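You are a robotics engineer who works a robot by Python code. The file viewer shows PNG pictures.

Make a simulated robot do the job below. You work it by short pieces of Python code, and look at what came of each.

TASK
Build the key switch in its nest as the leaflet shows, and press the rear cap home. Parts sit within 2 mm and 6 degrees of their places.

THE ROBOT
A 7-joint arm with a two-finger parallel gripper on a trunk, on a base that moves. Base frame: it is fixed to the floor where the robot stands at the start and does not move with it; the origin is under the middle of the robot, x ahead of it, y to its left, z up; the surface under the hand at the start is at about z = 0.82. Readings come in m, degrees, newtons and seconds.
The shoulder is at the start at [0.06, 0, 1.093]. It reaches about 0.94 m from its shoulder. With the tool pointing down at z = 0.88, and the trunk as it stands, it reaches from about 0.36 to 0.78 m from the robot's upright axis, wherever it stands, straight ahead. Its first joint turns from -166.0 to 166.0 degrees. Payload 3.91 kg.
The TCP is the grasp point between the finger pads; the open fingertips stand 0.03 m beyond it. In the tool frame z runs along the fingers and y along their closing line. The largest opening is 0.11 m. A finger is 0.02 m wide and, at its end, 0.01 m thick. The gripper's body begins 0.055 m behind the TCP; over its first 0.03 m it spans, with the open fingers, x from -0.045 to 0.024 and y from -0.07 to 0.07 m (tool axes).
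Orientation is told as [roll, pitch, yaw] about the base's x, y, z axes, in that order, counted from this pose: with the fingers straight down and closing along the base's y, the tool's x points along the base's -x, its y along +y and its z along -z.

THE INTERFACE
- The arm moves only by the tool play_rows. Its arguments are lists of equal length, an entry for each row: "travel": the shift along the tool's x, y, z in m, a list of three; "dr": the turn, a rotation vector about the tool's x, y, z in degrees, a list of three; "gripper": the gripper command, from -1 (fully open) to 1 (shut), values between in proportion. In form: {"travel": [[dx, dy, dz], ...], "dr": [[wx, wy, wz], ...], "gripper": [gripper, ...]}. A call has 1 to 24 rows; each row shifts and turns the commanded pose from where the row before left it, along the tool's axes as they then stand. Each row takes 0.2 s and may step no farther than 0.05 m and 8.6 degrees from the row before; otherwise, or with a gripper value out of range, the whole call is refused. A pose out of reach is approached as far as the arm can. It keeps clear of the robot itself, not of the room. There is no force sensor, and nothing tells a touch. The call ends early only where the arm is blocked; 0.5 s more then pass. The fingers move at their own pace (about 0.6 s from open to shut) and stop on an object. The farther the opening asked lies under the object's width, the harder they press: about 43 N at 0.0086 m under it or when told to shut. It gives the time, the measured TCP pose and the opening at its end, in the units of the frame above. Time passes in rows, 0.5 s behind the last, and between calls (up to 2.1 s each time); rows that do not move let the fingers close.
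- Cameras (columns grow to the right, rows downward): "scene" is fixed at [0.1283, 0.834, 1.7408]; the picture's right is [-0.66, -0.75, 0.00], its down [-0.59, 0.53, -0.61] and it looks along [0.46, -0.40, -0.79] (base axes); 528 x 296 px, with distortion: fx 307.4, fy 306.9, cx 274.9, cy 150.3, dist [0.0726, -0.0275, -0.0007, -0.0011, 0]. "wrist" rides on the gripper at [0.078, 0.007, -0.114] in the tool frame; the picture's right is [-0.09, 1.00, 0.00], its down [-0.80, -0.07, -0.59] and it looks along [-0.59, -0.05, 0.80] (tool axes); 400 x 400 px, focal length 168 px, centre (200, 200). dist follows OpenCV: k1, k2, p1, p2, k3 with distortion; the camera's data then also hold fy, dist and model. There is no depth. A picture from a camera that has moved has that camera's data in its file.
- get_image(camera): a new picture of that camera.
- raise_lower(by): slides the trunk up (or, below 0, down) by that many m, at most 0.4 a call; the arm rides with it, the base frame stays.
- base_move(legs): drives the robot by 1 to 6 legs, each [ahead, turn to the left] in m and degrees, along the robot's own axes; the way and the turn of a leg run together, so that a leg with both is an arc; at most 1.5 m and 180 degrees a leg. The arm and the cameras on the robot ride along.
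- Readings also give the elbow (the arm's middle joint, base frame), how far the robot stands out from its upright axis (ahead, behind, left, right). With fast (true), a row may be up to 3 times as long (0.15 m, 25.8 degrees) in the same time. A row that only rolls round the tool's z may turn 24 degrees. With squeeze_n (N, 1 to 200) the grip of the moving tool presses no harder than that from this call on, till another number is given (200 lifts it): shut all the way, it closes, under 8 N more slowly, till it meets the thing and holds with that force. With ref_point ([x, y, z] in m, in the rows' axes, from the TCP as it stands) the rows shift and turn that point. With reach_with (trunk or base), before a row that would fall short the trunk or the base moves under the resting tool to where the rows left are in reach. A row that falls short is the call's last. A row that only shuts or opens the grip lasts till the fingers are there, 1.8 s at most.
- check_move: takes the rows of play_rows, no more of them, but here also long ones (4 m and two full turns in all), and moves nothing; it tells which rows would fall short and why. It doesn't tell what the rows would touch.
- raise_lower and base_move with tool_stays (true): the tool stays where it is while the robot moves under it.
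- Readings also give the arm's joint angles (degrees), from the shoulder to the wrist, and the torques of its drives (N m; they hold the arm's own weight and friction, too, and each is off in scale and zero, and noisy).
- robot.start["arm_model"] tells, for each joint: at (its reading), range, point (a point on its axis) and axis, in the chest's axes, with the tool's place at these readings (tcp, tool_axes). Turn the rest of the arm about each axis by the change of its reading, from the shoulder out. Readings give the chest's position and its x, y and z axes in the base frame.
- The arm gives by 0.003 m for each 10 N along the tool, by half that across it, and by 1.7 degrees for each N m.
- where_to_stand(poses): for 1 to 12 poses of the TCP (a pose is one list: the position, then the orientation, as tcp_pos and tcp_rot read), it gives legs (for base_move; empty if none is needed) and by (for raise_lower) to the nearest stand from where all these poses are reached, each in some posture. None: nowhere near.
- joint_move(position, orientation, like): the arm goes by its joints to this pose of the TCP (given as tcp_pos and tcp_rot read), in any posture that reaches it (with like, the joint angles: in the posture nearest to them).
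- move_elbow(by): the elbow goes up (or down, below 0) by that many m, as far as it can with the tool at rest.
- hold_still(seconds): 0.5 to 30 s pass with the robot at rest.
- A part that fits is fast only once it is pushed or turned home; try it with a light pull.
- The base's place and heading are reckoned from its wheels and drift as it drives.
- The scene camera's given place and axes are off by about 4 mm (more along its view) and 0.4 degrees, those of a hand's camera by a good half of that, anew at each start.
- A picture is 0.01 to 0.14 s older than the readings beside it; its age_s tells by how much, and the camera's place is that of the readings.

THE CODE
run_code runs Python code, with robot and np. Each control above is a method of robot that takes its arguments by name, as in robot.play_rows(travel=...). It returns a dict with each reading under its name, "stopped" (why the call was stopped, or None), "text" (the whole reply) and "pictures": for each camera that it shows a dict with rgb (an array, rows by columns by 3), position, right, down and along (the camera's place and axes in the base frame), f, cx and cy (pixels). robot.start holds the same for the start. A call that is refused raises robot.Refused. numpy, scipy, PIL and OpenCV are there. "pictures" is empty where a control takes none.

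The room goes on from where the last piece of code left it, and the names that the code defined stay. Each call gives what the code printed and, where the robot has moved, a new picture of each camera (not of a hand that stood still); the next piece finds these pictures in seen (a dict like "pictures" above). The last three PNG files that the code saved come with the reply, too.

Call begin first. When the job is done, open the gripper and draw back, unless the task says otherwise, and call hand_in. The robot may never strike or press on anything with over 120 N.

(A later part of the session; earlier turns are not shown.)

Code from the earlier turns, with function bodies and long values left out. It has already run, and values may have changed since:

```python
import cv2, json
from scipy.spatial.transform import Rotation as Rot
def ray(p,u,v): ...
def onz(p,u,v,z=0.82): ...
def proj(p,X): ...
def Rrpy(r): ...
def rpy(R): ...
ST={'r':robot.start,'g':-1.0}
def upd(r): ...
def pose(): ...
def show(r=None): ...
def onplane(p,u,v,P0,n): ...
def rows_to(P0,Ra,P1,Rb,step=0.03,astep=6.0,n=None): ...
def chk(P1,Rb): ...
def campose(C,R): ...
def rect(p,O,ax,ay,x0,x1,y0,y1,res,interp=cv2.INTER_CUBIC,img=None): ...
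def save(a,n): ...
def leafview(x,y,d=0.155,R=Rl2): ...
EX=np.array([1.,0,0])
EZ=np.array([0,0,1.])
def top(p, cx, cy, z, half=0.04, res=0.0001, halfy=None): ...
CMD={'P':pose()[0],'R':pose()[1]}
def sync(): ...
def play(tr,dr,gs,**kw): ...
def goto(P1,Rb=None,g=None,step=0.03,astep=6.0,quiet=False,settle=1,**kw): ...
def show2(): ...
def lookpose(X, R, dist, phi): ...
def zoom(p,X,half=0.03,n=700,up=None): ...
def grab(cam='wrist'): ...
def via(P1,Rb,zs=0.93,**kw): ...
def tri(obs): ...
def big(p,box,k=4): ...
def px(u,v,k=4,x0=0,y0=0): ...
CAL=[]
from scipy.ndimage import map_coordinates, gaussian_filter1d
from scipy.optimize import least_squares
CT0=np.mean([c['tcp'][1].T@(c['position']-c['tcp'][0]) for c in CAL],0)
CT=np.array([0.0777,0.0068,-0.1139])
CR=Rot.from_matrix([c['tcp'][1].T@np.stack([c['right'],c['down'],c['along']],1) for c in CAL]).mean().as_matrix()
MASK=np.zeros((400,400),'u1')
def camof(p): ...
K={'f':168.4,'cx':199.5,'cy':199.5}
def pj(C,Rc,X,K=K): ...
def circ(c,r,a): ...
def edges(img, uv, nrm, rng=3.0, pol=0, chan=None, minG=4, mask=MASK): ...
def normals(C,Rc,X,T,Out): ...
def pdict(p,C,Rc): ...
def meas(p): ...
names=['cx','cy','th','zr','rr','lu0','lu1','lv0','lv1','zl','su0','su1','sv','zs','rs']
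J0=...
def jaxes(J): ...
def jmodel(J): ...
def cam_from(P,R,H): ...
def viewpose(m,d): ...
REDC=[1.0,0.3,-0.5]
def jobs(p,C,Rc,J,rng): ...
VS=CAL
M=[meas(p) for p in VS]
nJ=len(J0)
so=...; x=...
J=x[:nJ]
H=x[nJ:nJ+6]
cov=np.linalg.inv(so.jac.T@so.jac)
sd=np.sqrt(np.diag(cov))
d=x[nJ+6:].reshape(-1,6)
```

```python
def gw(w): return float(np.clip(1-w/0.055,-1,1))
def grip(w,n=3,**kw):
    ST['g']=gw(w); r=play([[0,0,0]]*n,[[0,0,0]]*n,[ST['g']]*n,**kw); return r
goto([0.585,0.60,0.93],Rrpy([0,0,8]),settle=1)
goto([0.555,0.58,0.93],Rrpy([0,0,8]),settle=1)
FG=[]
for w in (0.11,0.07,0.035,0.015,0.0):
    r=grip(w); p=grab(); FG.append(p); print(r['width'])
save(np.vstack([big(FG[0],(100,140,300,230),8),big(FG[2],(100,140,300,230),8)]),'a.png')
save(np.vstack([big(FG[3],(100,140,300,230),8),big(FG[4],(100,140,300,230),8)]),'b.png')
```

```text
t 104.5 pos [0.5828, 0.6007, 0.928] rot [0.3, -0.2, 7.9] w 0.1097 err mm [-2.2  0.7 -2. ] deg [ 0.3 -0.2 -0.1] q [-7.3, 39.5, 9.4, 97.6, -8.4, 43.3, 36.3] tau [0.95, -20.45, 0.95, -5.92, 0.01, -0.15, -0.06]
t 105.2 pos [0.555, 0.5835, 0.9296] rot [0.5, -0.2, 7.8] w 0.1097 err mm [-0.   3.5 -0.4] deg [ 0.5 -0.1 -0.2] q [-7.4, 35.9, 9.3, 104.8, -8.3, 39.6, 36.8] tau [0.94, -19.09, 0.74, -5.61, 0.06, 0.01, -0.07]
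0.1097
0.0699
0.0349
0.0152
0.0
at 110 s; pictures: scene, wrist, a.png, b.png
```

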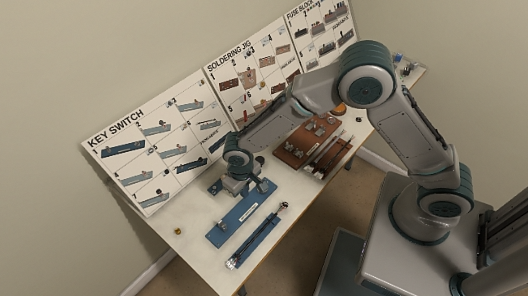

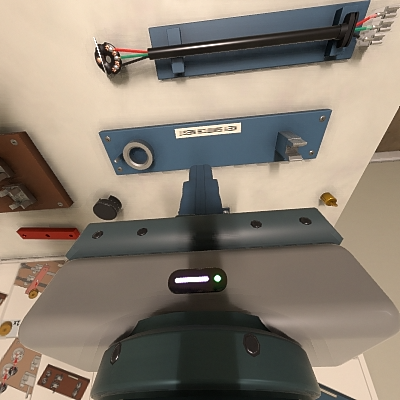

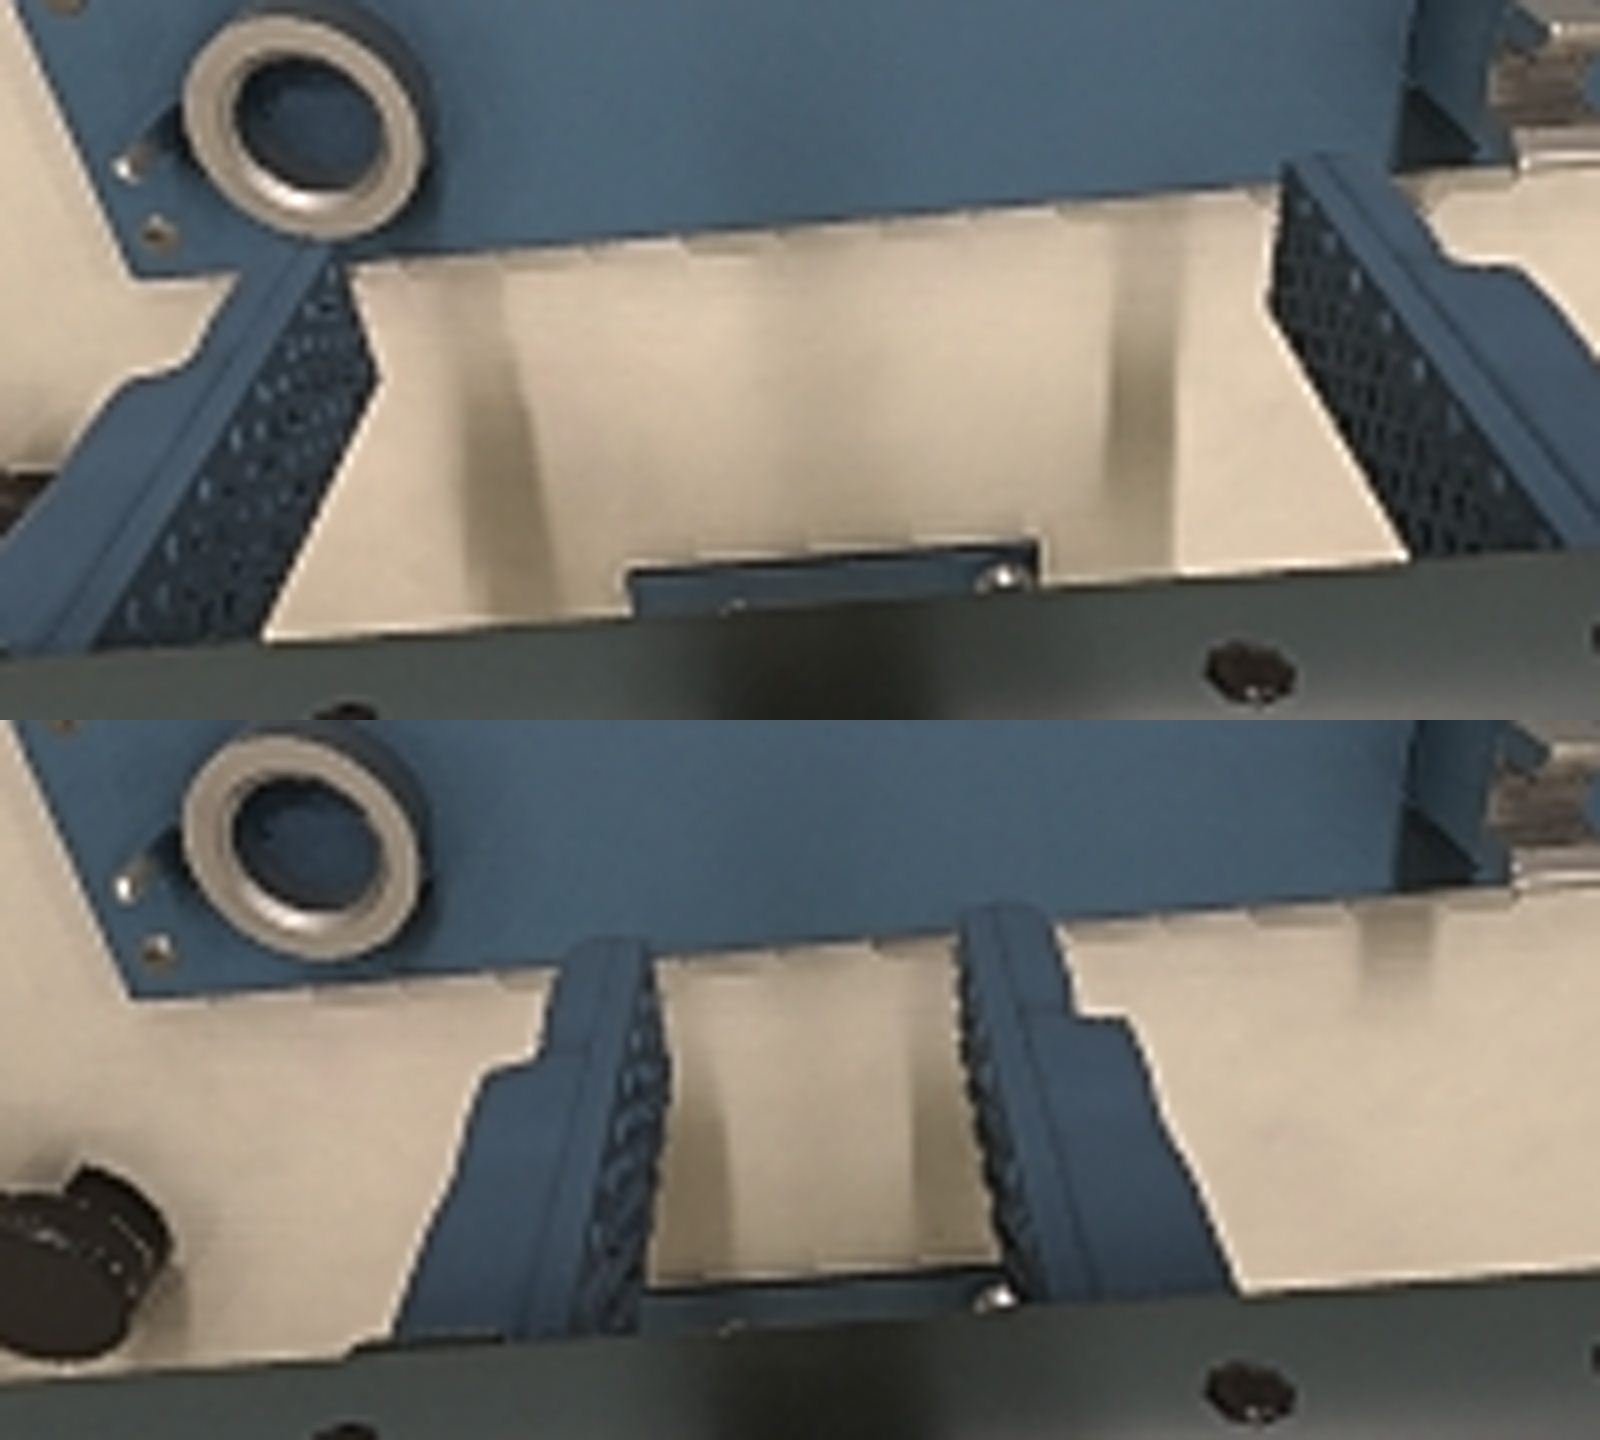

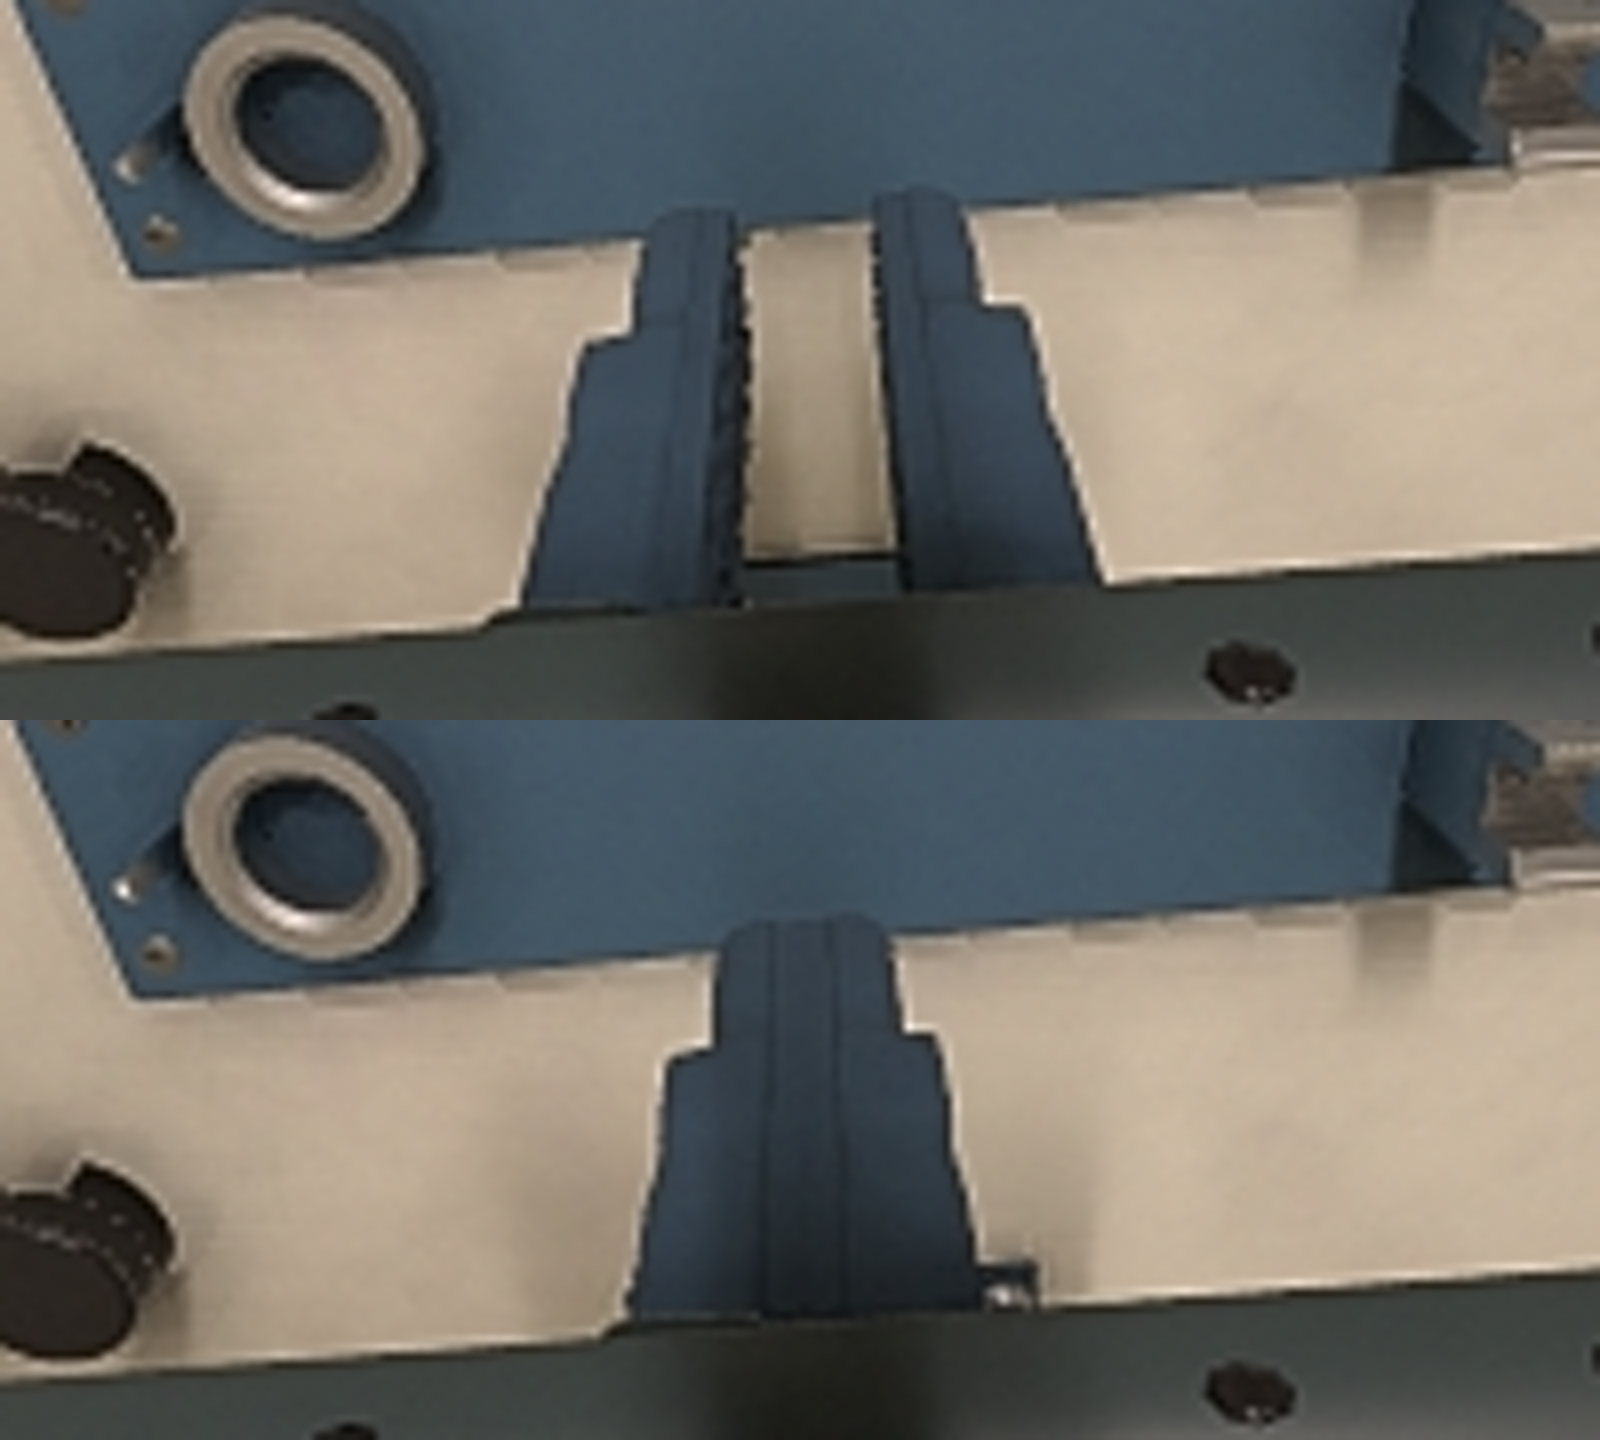

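```python
def tray_(u,v,H=H):
    C,Rc=cam_from(np.zeros(3),np.eye(3),H); d=Rc@np.array([(u-K['cx'])/K['f'],(v-K['cy'])/K['f'],1]); return C,d/np.linalg.norm(d)
def pair(a,b,w):
    C,d1=tray_(*px(*a,8,100,140)); C,d2=tray_(*px(*b,8,100,140))
    t=np.linalg.lstsq(np.stack([-d1,d2],1),np.array([0,w,0]),rcond=None)[0]
    return ((C+t[0]*d1)*1000).round(1),((C+t[1]*d2)*1000).round(1)
print(pair((338,250),(1283,165),0.1097)); print(pair((382,378),(1268,305),0.1097))
print(pair((648,937-720),(958,910-720),0.0349))
def draw(p,curves,box,k,C=None,Rc=None,gain=1.0):
    if C is None: C,Rc=camof(p)
    im=np.clip(big(p,box,k).astype('f4')*gain,0,255).astype('u1').copy()
    for cv_,col in curves:
        uv=(pj(C,Rc,cv_)-np.array(box[:2])+0.5)*k-0.5
        cv2.polylines(im,[(uv*16).round().astype('i4')],False,col,1,cv2.LINE_AA,4)
    return im
def fingers(w):
    return [(np.array([[0.01,sg*w/2,0.0],[0.01,sg*w/2,0.03],[-0.01,sg*w/2,0.03],[-0.01,sg*w/2,0.0]]),(255,255,0)) for sg in (-1,1)]+[(np.array([[0.01,sg*w/2,0.03],[0.01,sg*(w/2+0.01),0.03],[0.01,sg*(w/2+0.01),0.0]]),(255,0,0)) for sg in (-1,1)]
TC=cam_from(np.zeros(3),np.eye(3),H)
save(np.vstack([draw(FG[i],fingers(FG[i]['w']),(100,140,300,230),8,*TC,gain=1.3) for i in (0,2)]),'a.png')
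```

```text
(array([  9.5, -54.8,  27.8]), array([10.2, 54.9, 28.2]))
(array([ -8.3, -54.5,  27.7]), array([-7.8, 55.2, 28. ]))
(array([ 12.2, -17.2,  23.9]), array([12.4, 17.7, 24. ]))
at 110 s; pictures: a.png
```

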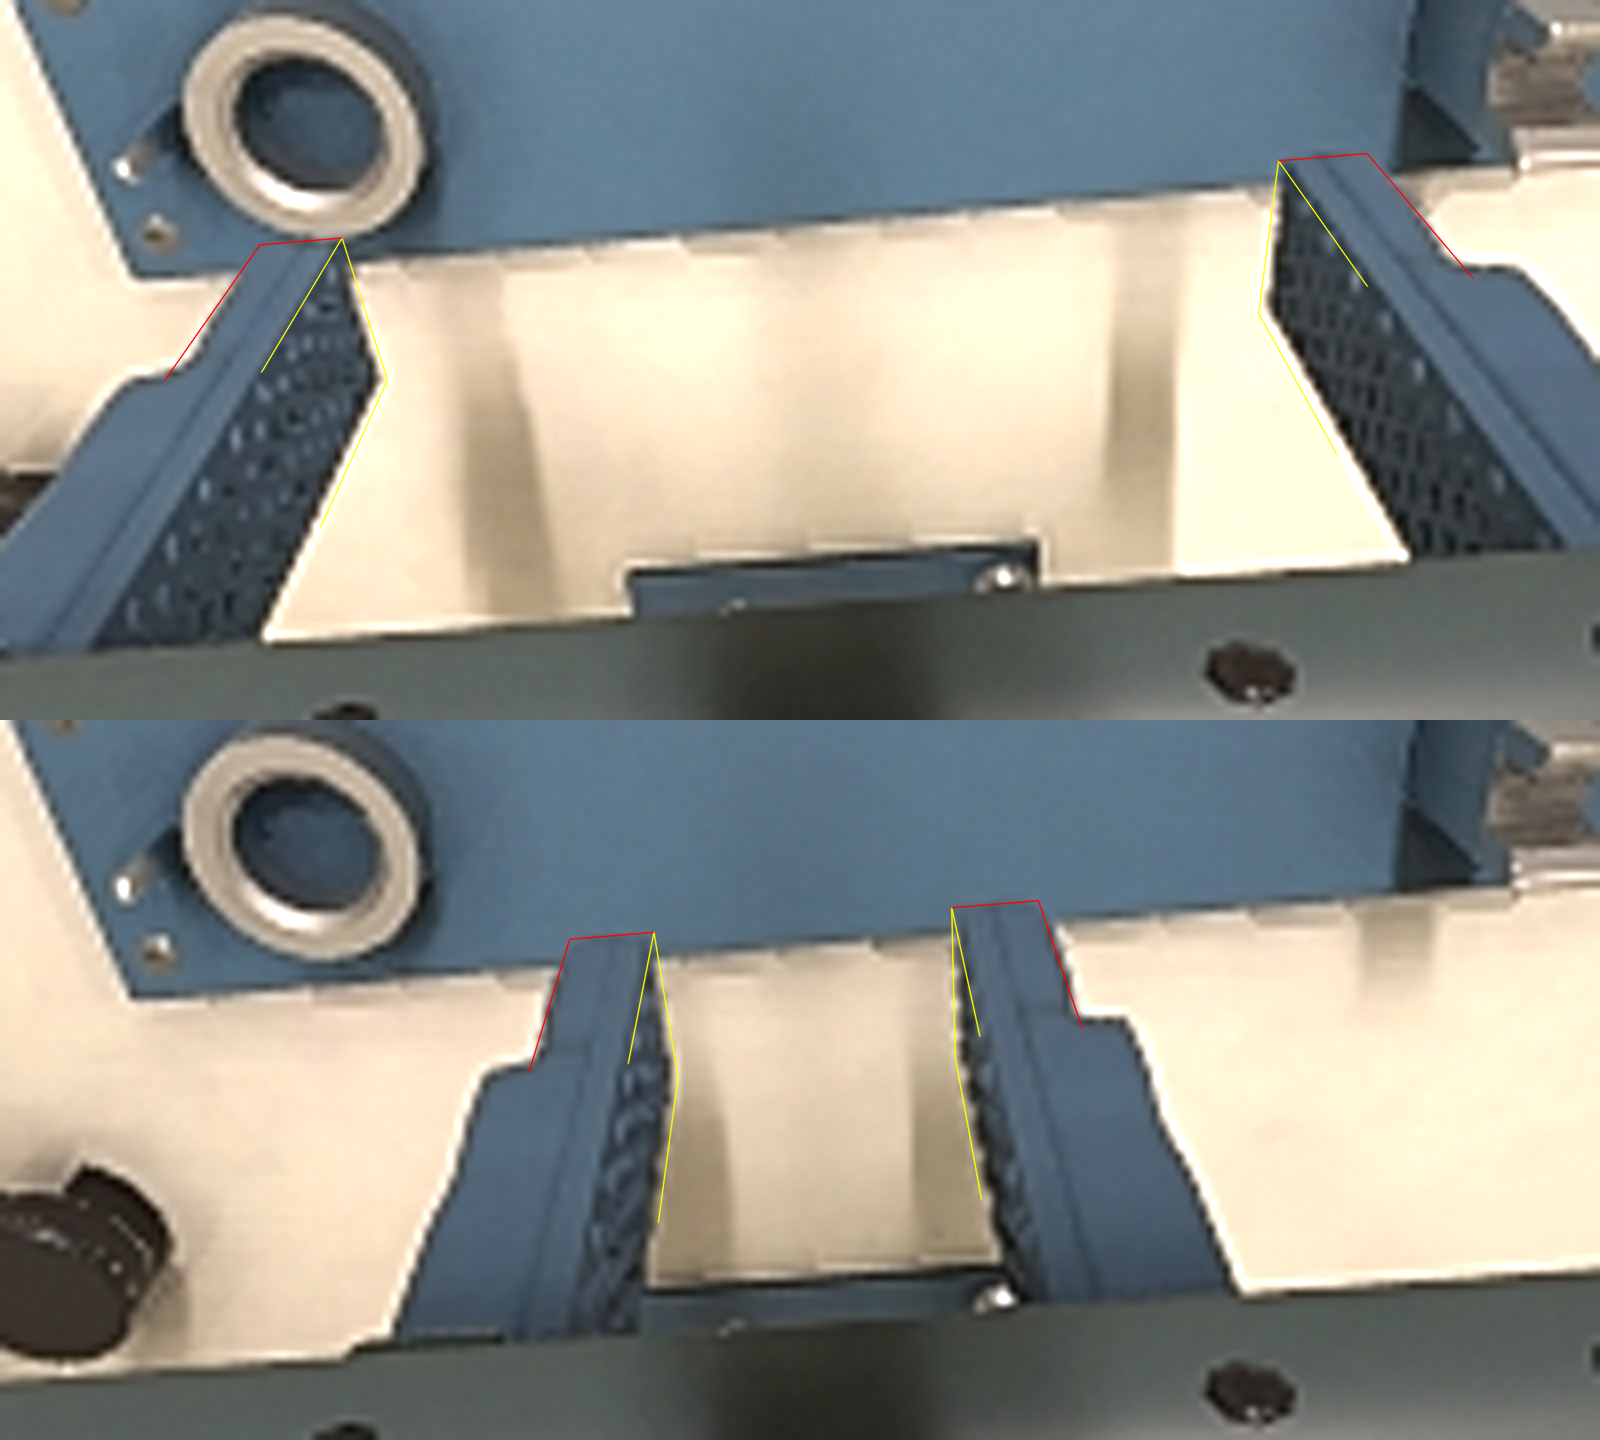

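```python
U,V=jaxes(J); NEST=np.array([J[0],J[1],0.]); YJ=np.degrees(J[2])
def jp(u,v,z): return NEST+u*U+v*V+z*EZ
def toj(X): X=np.array(X); return np.array([(X-NEST)@U,(X-NEST)@V,X[2]])
def gmask(w):
    m=np.zeros((400,400),'u1')
    cv2.fillPoly(m,[np.array([(0,400),(0,300),(60,255),(78,218),(334,203),(347,245),(400,290),(400,400)])],1)
    for sg in (-1,1):
        for (z0,z1,t) in ((0.0,0.032,0.012),(-0.05,0.006,0.022)):
            X=np.array([[a,sg*b,c] for a in (-0.0115,0.0115) for b in (w/2-0.002,w/2+t) for c in (z0,z1)])
            cv2.fillConvexPoly(m,cv2.convexHull(pj(*TC,X).round().astype('i4')),1)
    return cv2.dilate(m,np.ones((3,3),'u1'))
EXTRA={'hide':[],'model':None}
def locate(p,hide=None,verbose=False,ring=True):
    m=meas(p); d=np.zeros(6); X,T,Out=jmodel(J)
    keep=np.ones(len(X),bool)
    if not ring: keep[:72]=False
    keep[-28:]=False
    X,T,Out=X[keep],T[keep],Out[keep]
    mk=gmask(p['w'])
    if hide is not None: mk=mk|hide
    for rng in (3,1.8,1.2):
        C,Rc=cam_from(*viewpose(m,d),H); uv,n=normals(C,Rc,X,T,Out)
        q,ok,b=edges(p['rgb'],uv,n,rng,pol=-1,chan=REDC,minG=10,mask=mk); ok&=((X-C)@Rc[:,2]>0.03)
        def res(d,raw=False):
            C,Rc=cam_from(*viewpose(m,d),H); e=((pj(C,Rc,X[ok])-q[ok])*n[ok]).sum(1)/0.3
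            if raw: return e*0.3
            return np.concatenate([np.sign(e)*np.sqrt(2*(np.sqrt(1+e*e)-1)),d[:3]/0.0006,d[3:]/np.radians(0.06)])
        so=least_squares(res,d,x_scale=1e-3); d=so.x
    P,R=viewpose(m,d); p['vis']=(P,R); p['cam']=cam_from(P,R,H)
    sd=np.sqrt(np.diag(np.linalg.inv(so.jac.T@so.jac)))
    if verbose: print('n',ok.sum(),'med',np.median(np.abs(res(d,True))).round(2),'d',(d[:3]*1000).round(2),'sd',(sd[:3]*1000).round(2))
    return P,R
def tipj(P,R,off=(0,0,0.03)): return toj(P+R@np.array(off))*1000
Rj=Rrpy([0,0,YJ])
goto(jp(0.055,0.01,0.875),Rj,settle=2)
for z in (0.866,0.863,0.861,0.860,0.859,0.858,0.857,0.856):
    goto(jp(0.055,0.01,z),Rj,settle=2,quiet=True); p=grab(); P,R=locate(p)
    print(z,'vis',tipj(P,R).round(2),'meas',tipj(*meas(p)).round(1),rpy(R).round(2),ST['r']['joint torques'])
goto(jp(0.055,0.01,0.875),Rj,settle=2); p=grab(); P,R=locate(p,verbose=True); print(tipj(P,R))
```

```text
t 110.9 pos [0.5679, 0.5633, 0.8747] rot [0.3, -0.1, 7.4] w 0.0 err mm [ 0.9  2.8 -0.3] deg [ 0.3 -0.1 -0.2] q [-5.7, 41.7, 7.8, 105.5, -9.2, 33.3, 35.3] tau [0.09, -19.72, 0.69, -4.9, -0.06, -0.15, 0.02]
0.866 vis [ 55.79  10.99 836.12] meas [ 56.5  10.6 836.1] [ 0.35 -0.18  7.27] [0.25, -19.9, 0.58, -4.85, -0.03, -0.13, 0.01]
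0.863 vis [ 55.94  10.97 833.43] meas [ 56.2  10.7 832.9] [ 0.31 -0.14  7.27] [0.42, -19.94, 0.79, -4.68, -0.02, -0.13, -0.04]
0.861 vis [ 56.03  10.96 831.18] meas [ 55.7  11.6 831.3] [ 0.34 -0.1   7.25] [0.38, -20.07, 0.82, -4.71, -0.01, -0.11, -0.01]
0.86 vis [ 55.49  10.17 830.13] meas [ 55.7   9.4 829.9] [ 0.32 -0.11  7.26] [0.47, -19.66, 0.79, -4.91, -0.03, -0.09, -0.02]
0.859 vis [ 55.48  10.19 830.09] meas [ 55.8   9.4 829.9] [ 0.31 -0.12  7.27] [0.13, -18.37, 0.69, -4.69, 0.01, -0.11, -0.03]
0.858 vis [ 55.49  10.2  830.08] meas [ 55.7   9.4 829.9] [ 0.3  -0.11  7.26] [0.32, -16.67, 0.83, -3.85, 0.02, -0.23, -0.04]
0.857 vis [ 55.49  10.19 830.1 ] meas [ 55.7   9.4 829.9] [ 0.32 -0.07  7.27] [1.12, -15.51, -0.31, -3.83, -0.22, -0.44, -0.03]
0.856 vis [ 55.48  10.21 830.06] meas [ 55.8   9.4 829.9] [ 0.3  -0.09  7.28] [0.36, -14.37, 0.15, -3.1, -0.06, -0.44, 0.0]
t 117.2 pos [0.5669, 0.5596, 0.8734] rot [0.3, -0.1, 7.4] w 0.0 err mm [-0.1 -0.9 -1.6] deg [ 0.3 -0.1 -0.2] q [-5.7, 41.5, 7.6, 106.1, -9.0, 32.7, 35.1] tau [0.3, -19.02, 0.67, -5.16, -0.01, -0.06, -0.02]
n 169 med 0.11 d [ 0.51 -0.48  0.11] sd [0.06 0.06 0.11]
[ 53.43405871  10.29404371 843.08688958]
at 117 s; pictures: scene, wrist
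```

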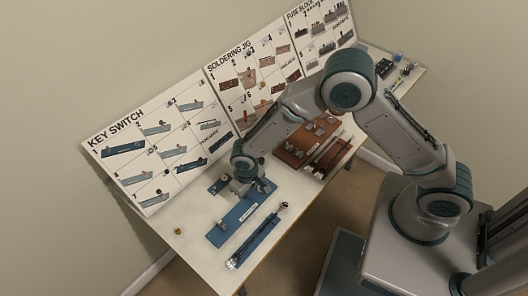

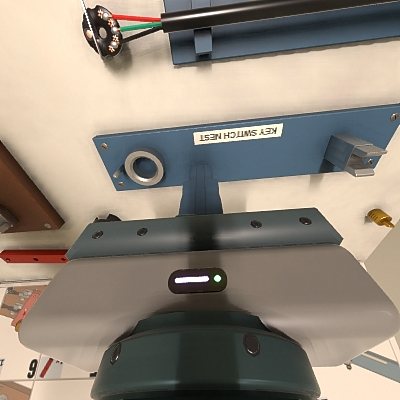

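```python
TIP=0.0306
def snap(loc=False,**kw):
    p=grab()
    if loc: locate(p,**kw)
    else:
        p['vis']=meas(p); p['cam']=cam_from(*p['vis'],H)
    p.update(pdict(p,*p['cam'])) if False else None
    p['c']=pdict(p,*p['cam'])
    return p
goto(jp(0.055,0.01,0.95),g=gw(0.08),quiet=True)
HO=np.array([0.772,0.118,0.845]); HV=[]
goto([0.76,0.12,0.95],Rrpy([0,0,-15]),quiet=True)
for yaw,z,phi,pit in [(-15,0.915,20,0),(-15,0.92,12,0),(45,0.915,15,0),(-70,0.915,15,0),(-15,0.905,22,-25),(40,0.905,22,-25)]:
    R=Rrpy([0,pit,yaw])
    dz=(R@np.array([-np.sin(np.radians(phi)),0,np.cos(np.radians(phi))]))[2]
    dist=(z+(R@CT)[2]-HO[2])/-dz
    P=lookpose(HO,R,dist,phi)
    goto(P,R,settle=3,astep=8); HV.append(snap())
save(np.vstack([np.hstack([zoom(p['c'],HO,0.035,530) for p in HV[i:i+3]]) for i in (0,3)]),'a.png')
```

```text
t 123.4 pos [0.7785, 0.1066, 0.9116] rot [0.2, 0.3, -15.0] w 0.08 err mm [-2.1 -2.  -3.4] deg [ 0.3  0.2 -0. ] q [39.2, 54.9, 1.7, 69.1, -1.4, 56.3, 0.9] tau [0.23, -24.69, 0.06, -6.79, -0.01, -0.15, 0.01]
t 124.4 pos [0.8047, 0.1017, 0.9172] rot [0.2, 0.3, -15.0] w 0.08 err mm [-1.8 -0.  -2.8] deg [ 0.3  0.2 -0. ] q [38.9, 59.0, 1.6, 59.6, -1.4, 61.7, 0.9] tau [0.21, -24.79, 0.12, -7.64, -0.03, -0.08, 0.02]
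t 126.7 pos [0.7955, 0.1334, 0.9114] rot [0.1, -0.2, 44.7] w 0.08 err mm [-1.4  0.1 -3.6] deg [ 0.2 -0.1 -0.3] q [42.9, 57.1, 13.7, 65.8, -13.2, 58.4, -49.8] tau [0.35, -24.45, 1.78, -7.01, -0.07, -0.04, -0.01]
t 130.4 pos [0.7737, 0.0888, 0.9114] rot [0.4, 0.1, -70.4] w 0.08 err mm [-1.6 -0.2 -3.6] deg [ 0.2 -0.3 -0.4] q [34.1, 55.2, -10.8, 69.2, 11.1, 56.4, 47.2] tau [0.55, -24.4, -1.41, -7.25, -0.07, -0.05, -0.04]
t 132.7 pos [0.7498, 0.1164, 0.9013] rot [0.4, -24.8, -15.1] w 0.08 err mm [ 0.1 -0.5 -3.7] deg [0.4 0.1 0.1] q [39.6, 42.9, 2.1, 100.2, -5.4, 12.2, 5.1] tau [0.28, -20.21, 0.23, -6.18, 0.07, -0.47, 0.05]
t 134.8 pos [0.7599, 0.0979, 0.9014] rot [0.2, -25.5, 39.6] w 0.08 err mm [-0.2 -1.2 -3.6] deg [ 0.5 -0.3 -0.3] q [73.3, 58.0, 42.8, 86.5, -21.0, 34.6, -50.5] tau [0.29, -22.14, 5.87, -4.88, 0.28, -0.48, 0.0]
at 135 s; pictures: scene, wrist, a.png
```

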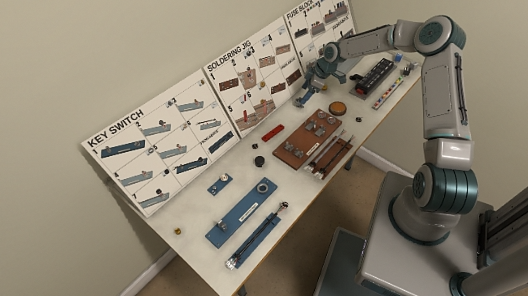

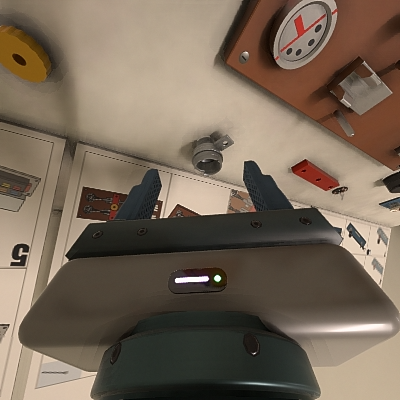

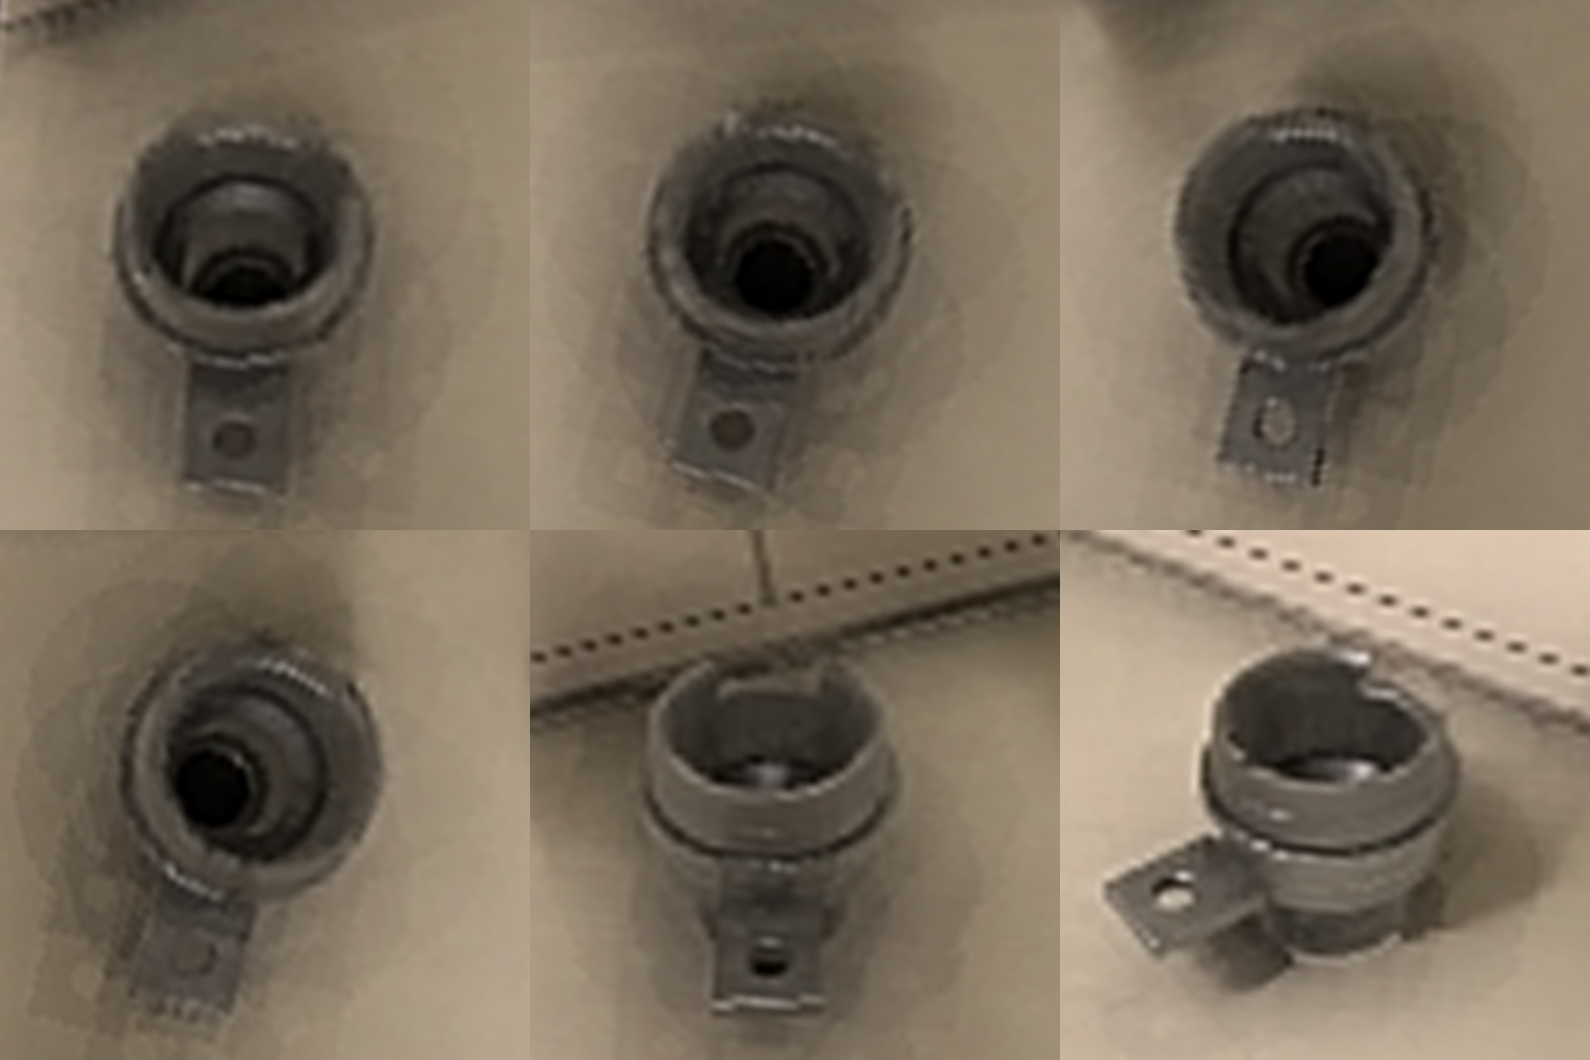

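```python
def zbasis(C,X,up=None):
    d=np.array(X,float)-C; d/=np.linalg.norm(d)
    if up is None: up=EZ if d[2]>-0.95 else EX
    ax=np.cross(d,up); ax/=np.linalg.norm(ax); return d,ax,np.cross(ax,d)
def z2px(p,X,half,n,u,v,up=None):
    d,ax,ay=zbasis(p['cam'][0],X,up); s_=2*half/n
    return pj(*p['cam'],np.array(X)+ax*(-half+u*s_)+ay*(half-v*s_))[0]
def zdraw(p,X,half,n,curves=(),up=None,gain=1.0,gam=1.0):
    C=p['cam'][0]; X=np.array(X,float); d,ax,ay=zbasis(C,X,up)
    im=zoom(p['c'],X,half,n,up).astype('f4'); im=np.clip(255*(im*gain/255)**gam,0,255).astype('u1').copy()
    for cv_,col in curves:
        Y=np.atleast_2d(cv_)-C; Y=C+Y*(((X-C)@d)/(Y@d))[:,None]-X
        uv=np.stack([(Y@ax+half),(half-Y@ay)],1)*n/(2*half)
        cv2.polylines(im,[(uv*16).round().astype('i4')],False,col,1,cv2.LINE_AA,4)
    return im
def ztri(views,X,half,n,pts,up=None):
    o=[]
    for i,(u,v) in pts.items():
        o.append((views[i]['c'],*z2px(views[i],X,half,n,u%n,v%n,up)))
    return tri(o)
print('hole',ztri(HV,HO,0.035,530,{0:(234,438),1:(733,429),2:(1274,422),3:(194,955),4:(769,958),5:(1172,889)}))
print('c1',ztri(HV,HO,0.035,530,{0:(183,485),1:(672,464),2:(1216,467),3:(129,990),4:(712,1001),5:(1104,880)}))
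print('c2',ztri(HV,HO,0.035,530,{0:(283,491),1:(771,491),2:(1318,482),3:(230,1018),4:(825,1003),5:(1155,946)}))
print('rim',ztri(HV,HO,0.035,530,{0:(243,212),1:(777,222),2:(1286,226),3:(266,759),4:(766,720),5:(1327,715)}))
print('bot',ztri(HV,HO,0.035,530,{1:(773,277),2:(1341,268),3:(211,788)}))
```

```text
hole (array([0.7513327 , 0.1262633 , 0.83795599]), [[-0.1, -0.2], [0.4, 0.2], [0.3, -0.6], [0.4, -0.1], [-0.3, 0.1], [-0.1, 0.2]])
c1 (array([0.74642814, 0.13438651, 0.83777521]), [[0.3, -0.5], [0.4, -0.1], [-0.4, 0.2], [-0.0, 0.4], [-0.4, 0.1], [0.2, -0.0]])
c2 (array([0.74320115, 0.12106262, 0.83727763]), [[-0.3, -0.3], [0.3, 0.3], [0.9, -0.2], [0.7, 0.1], [-0.5, 0.1], [-0.2, -0.0]])
rim (array([0.77537749, 0.12059075, 0.85554512]), [[0.4, -0.5], [-0.1, 0.2], [-0.4, -0.0], [-0.0, -0.2], [-0.4, -0.1], [0.0, 0.3]])
bot (array([0.77553783, 0.12031759, 0.82102593]), [[0.1, 0.2], [0.3, -0.4], [0.2, 0.1]])
at 135 s; pictures: none, as the robot has not moved
```

```python
AA=np.linspace(0,2*np.pi,73)
def hmodel(base,ang,R=np.eye(3),sel=None):
    # base: centre of the housing's foot; ang: direction of the tab
    a=np.array([np.cos(ang),np.sin(ang),0]); b=np.array([-a[1],a[0],0]); out=[]
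    for r_,z,col in HP['circ']: out.append((circ([0,0,z],r_,AA),col))
    zt=HP['zt']
    out.append((np.array([a*u+b*v+EZ*zt for u,v in ((0.014,0.007),(0.0315,0.007),(0.0315,-0.007),(0.014,-0.007))]),(0,255,0)))
    out.append((circ(a*HP['hu']+EZ*zt,0.0027,AA),(0,255,0)))
    if sel is not None: out=[out[i] for i in sel]
    return [(np.array(base)+c@R.T,col) for c,col in out]
HP={'circ':[(0.0143,0.0345,(255,255,0)),(0.0125,0.0345,(255,128,0)),(0.0162,0.025,(255,0,0)),(0.0145,0.0125,(0,255,255)),(0.011,0.0,(255,0,255)),(0.0105,0.021,(0,128,255))],'zt':0.0167,'hu':0.0247}
HB=np.array([0.7754,0.1205,0.821]); HA=np.arctan2(0.1263-0.1205,0.7513-0.7754); print(np.degrees(HA),np.degrees(np.arctan2(0.00323,0.01332)))
save(np.vstack([np.hstack([zdraw(p,HO,0.033,780,hmodel(HB,HA),gain=1.5) for p in (HV[1],HV[2])]),np.hstack([zdraw(p,HO,0.033,780,hmodel(HB,HA),gain=1.5) for p in (HV[4],HV[5])])]),'a.png')
```

```text
166.46830514883587 13.630688184736858
at 135 s; pictures: a.png
```

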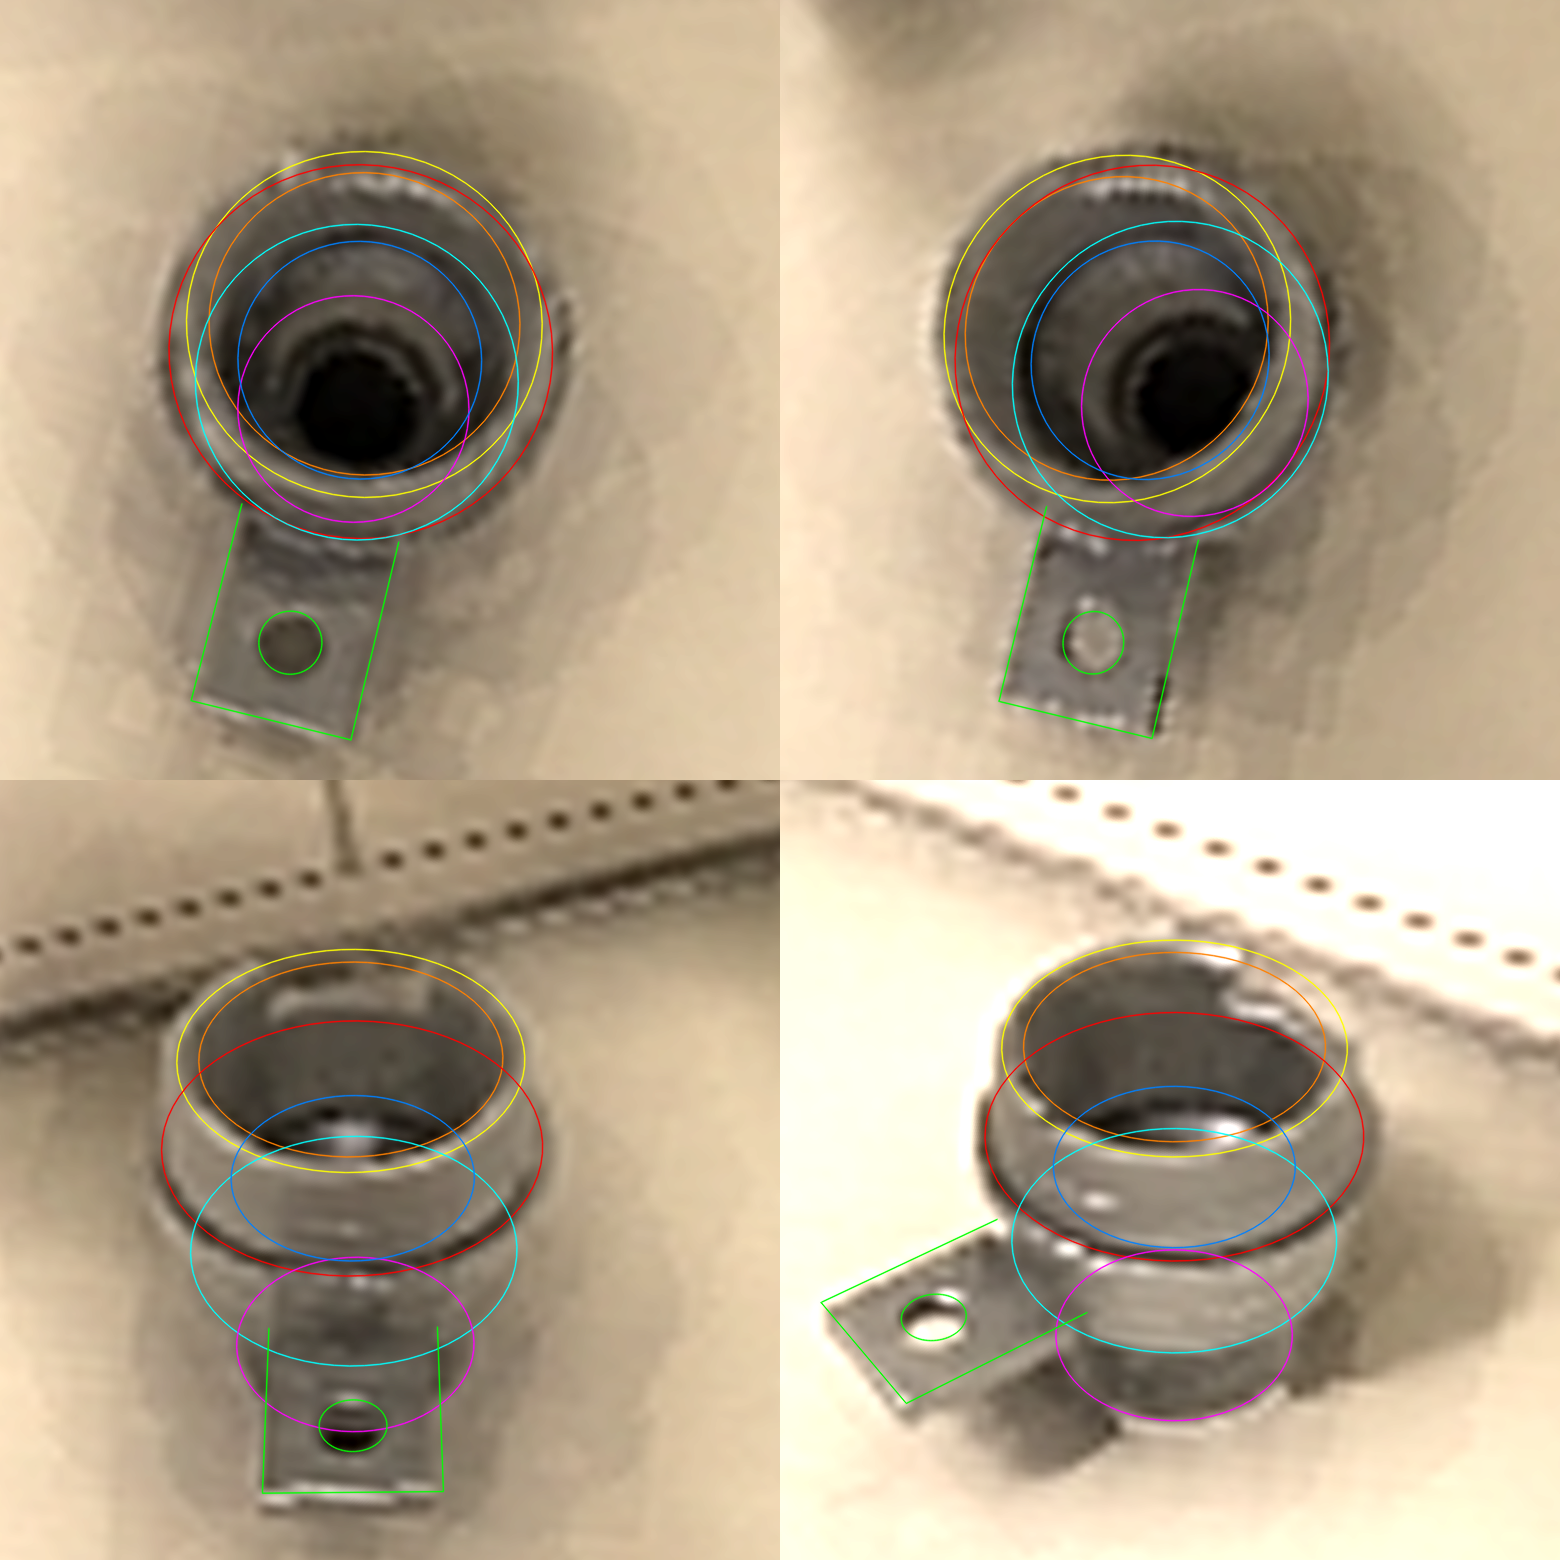

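```python
HP={'circ':[(0.015,0.035,(255,255,0)),(0.0127,0.035,(255,128,0)),(0.0172,0.025,(255,0,0)),(0.015,0.0125,(0,255,255)),(0.011,0.0,(255,0,255))],'zt':0.0165,'hu':0.0247}
def rerr(Rt,R): return Rot.from_matrix(Rt@R.T).as_rotvec()
def servo(Pt,Rt,loc=False,n=3,tol=0.0007,rtol=0.2,gain=1.0,step=0.02,verbose=True,**kw):
    # Pt: target of the fingertip centre
    for i in range(n+1):
        p=snap(loc,**kw); P,R=p['vis']; e=np.array(Pt)-(P+R@[0,0,TIP]); er=rerr(Rt,R)
        if verbose: print('  err mm',(e*1000).round(2),'deg',np.degrees(er).round(2),'w',p['w'],'tau',ST['r']['joint torques'][:4])
        if i==n or (np.abs(e).max()<tol and np.degrees(np.abs(er).max())<rtol): break
        Rn=Rot.from_rotvec(er*gain).as_matrix()@CMD['R']
        tip=CMD['P']+CMD['R']@[0,0,TIP]+e*gain
        goto(tip-Rn@[0,0,TIP],Rn,quiet=True,settle=2,step=step)
    return p
def rel(d,step=0.01,settle=2,**kw):
    return goto(CMD['P']+np.array(d,float),quiet=True,step=step,settle=settle,**kw)
Rh=Rrpy([0,0,-13.5])
goto([0.77,0.115,0.93],Rh,g=gw(0.055),quiet=True)
goto([HB[0],HB[1],0.868+TIP+0.003],Rh,quiet=True,settle=2)
p=servo([HB[0],HB[1],0.866],Rh,n=2)
def fw(p): 
    P,R=p['vis']; return [(P+c@R.T,col) for c,col in fingers(p['w'])]
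save(zdraw(p,HO,0.045,1000,hmodel(HB,HA)+fw(p),gain=1.5),'a.png')
```

```text
err mm [ 0.59  0.64 -1.87] deg [-0.31  0.21  0.21] w 0.0552 tau [0.41, -23.21, 1.79, -7.1]
  err mm [1.21 0.52 0.75] deg [ 0.08 -0.19  0.26] w 0.0552 tau [0.18, -24.21, 1.7, -6.64]
  err mm [-0.83  0.34 -0.63] deg [ 0.06 -0.22 -0.36] w 0.0552 tau [0.47, -23.99, 1.92, -6.62]
at 140 s; pictures: scene, wrist, a.png
```

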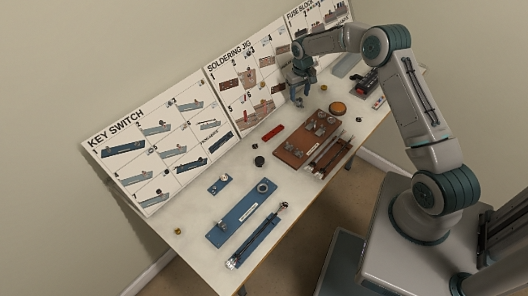

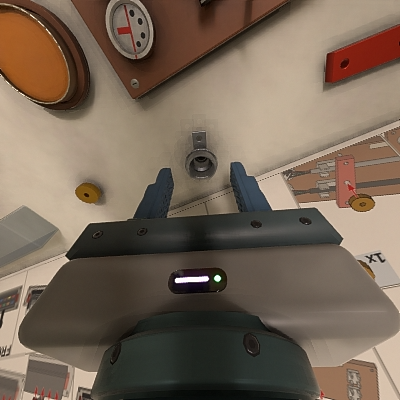

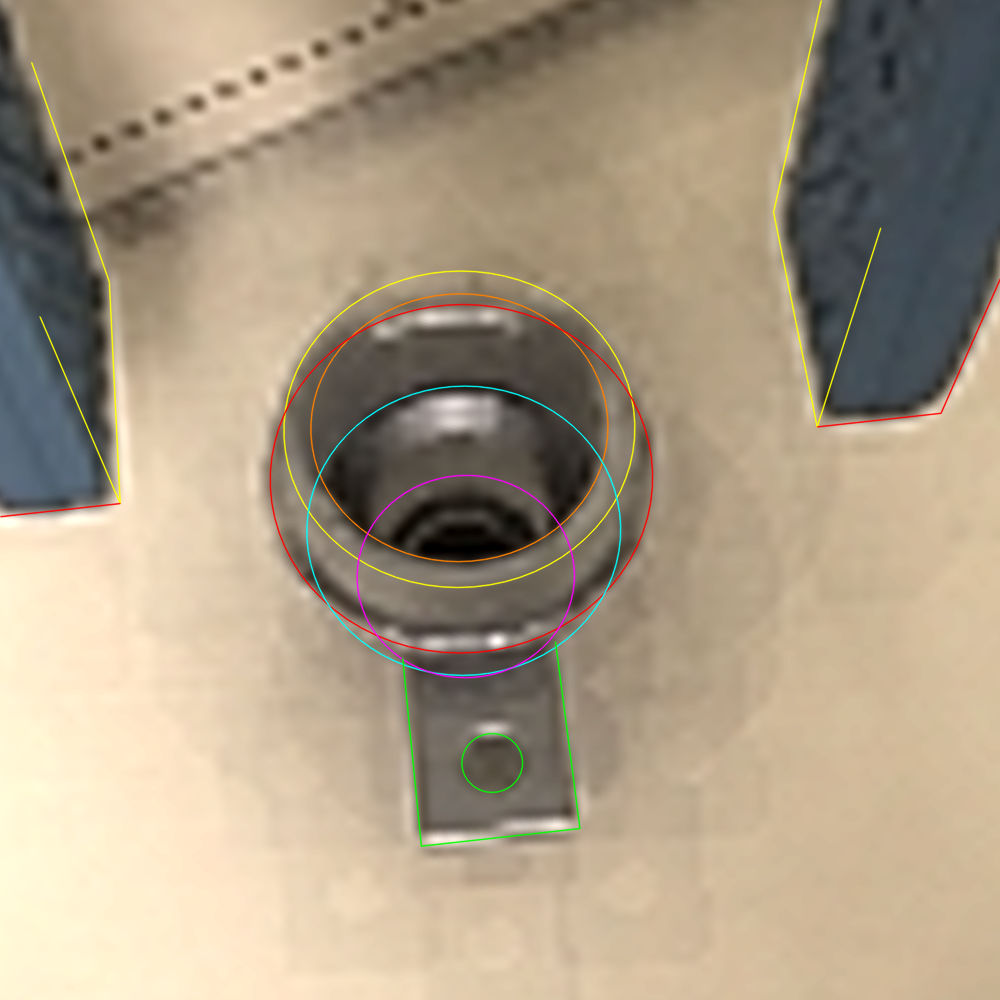

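```python
rel([0,0,-0.016]); p=servo([HB[0],HB[1],0.8485],Rh,n=1,tol=0.001)
pre=p
grip(0.034,n=2); r=grip(0.0,n=6,squeeze_n=20); show2()
p=snap(); hg=p
save(np.hstack([zdraw(q,HO,0.04,800,hmodel(HB,HA)+fw(q),gain=1.5) for q in (pre,p)]),'a.png')
```

```text
err mm [-0.64 -0.65 -0.46] deg [ 0.06 -0.24 -0.34] w 0.0552 tau [-0.06, -24.77, 1.82, -7.15]
  err mm [ 0.52  0.03 -1.39] deg [-0.28  0.16  0.2 ] w 0.0552 tau [0.31, -24.01, 1.76, -6.71]
t 143.8 pos [0.7744, 0.1203, 0.8809] rot [0.1, -0.3, -13.7] w 0.0302 err mm [-2.  -0.8 -3.1] deg [ 0.2 -0.1 -0.3] q [45.3, 57.1, 14.4, 71.9, -15.0, 52.5, 8.9] tau [0.51, -24.11, 1.75, -6.77, 0.0, -0.1, -0.02]
at 144 s; pictures: scene, wrist, a.png
```

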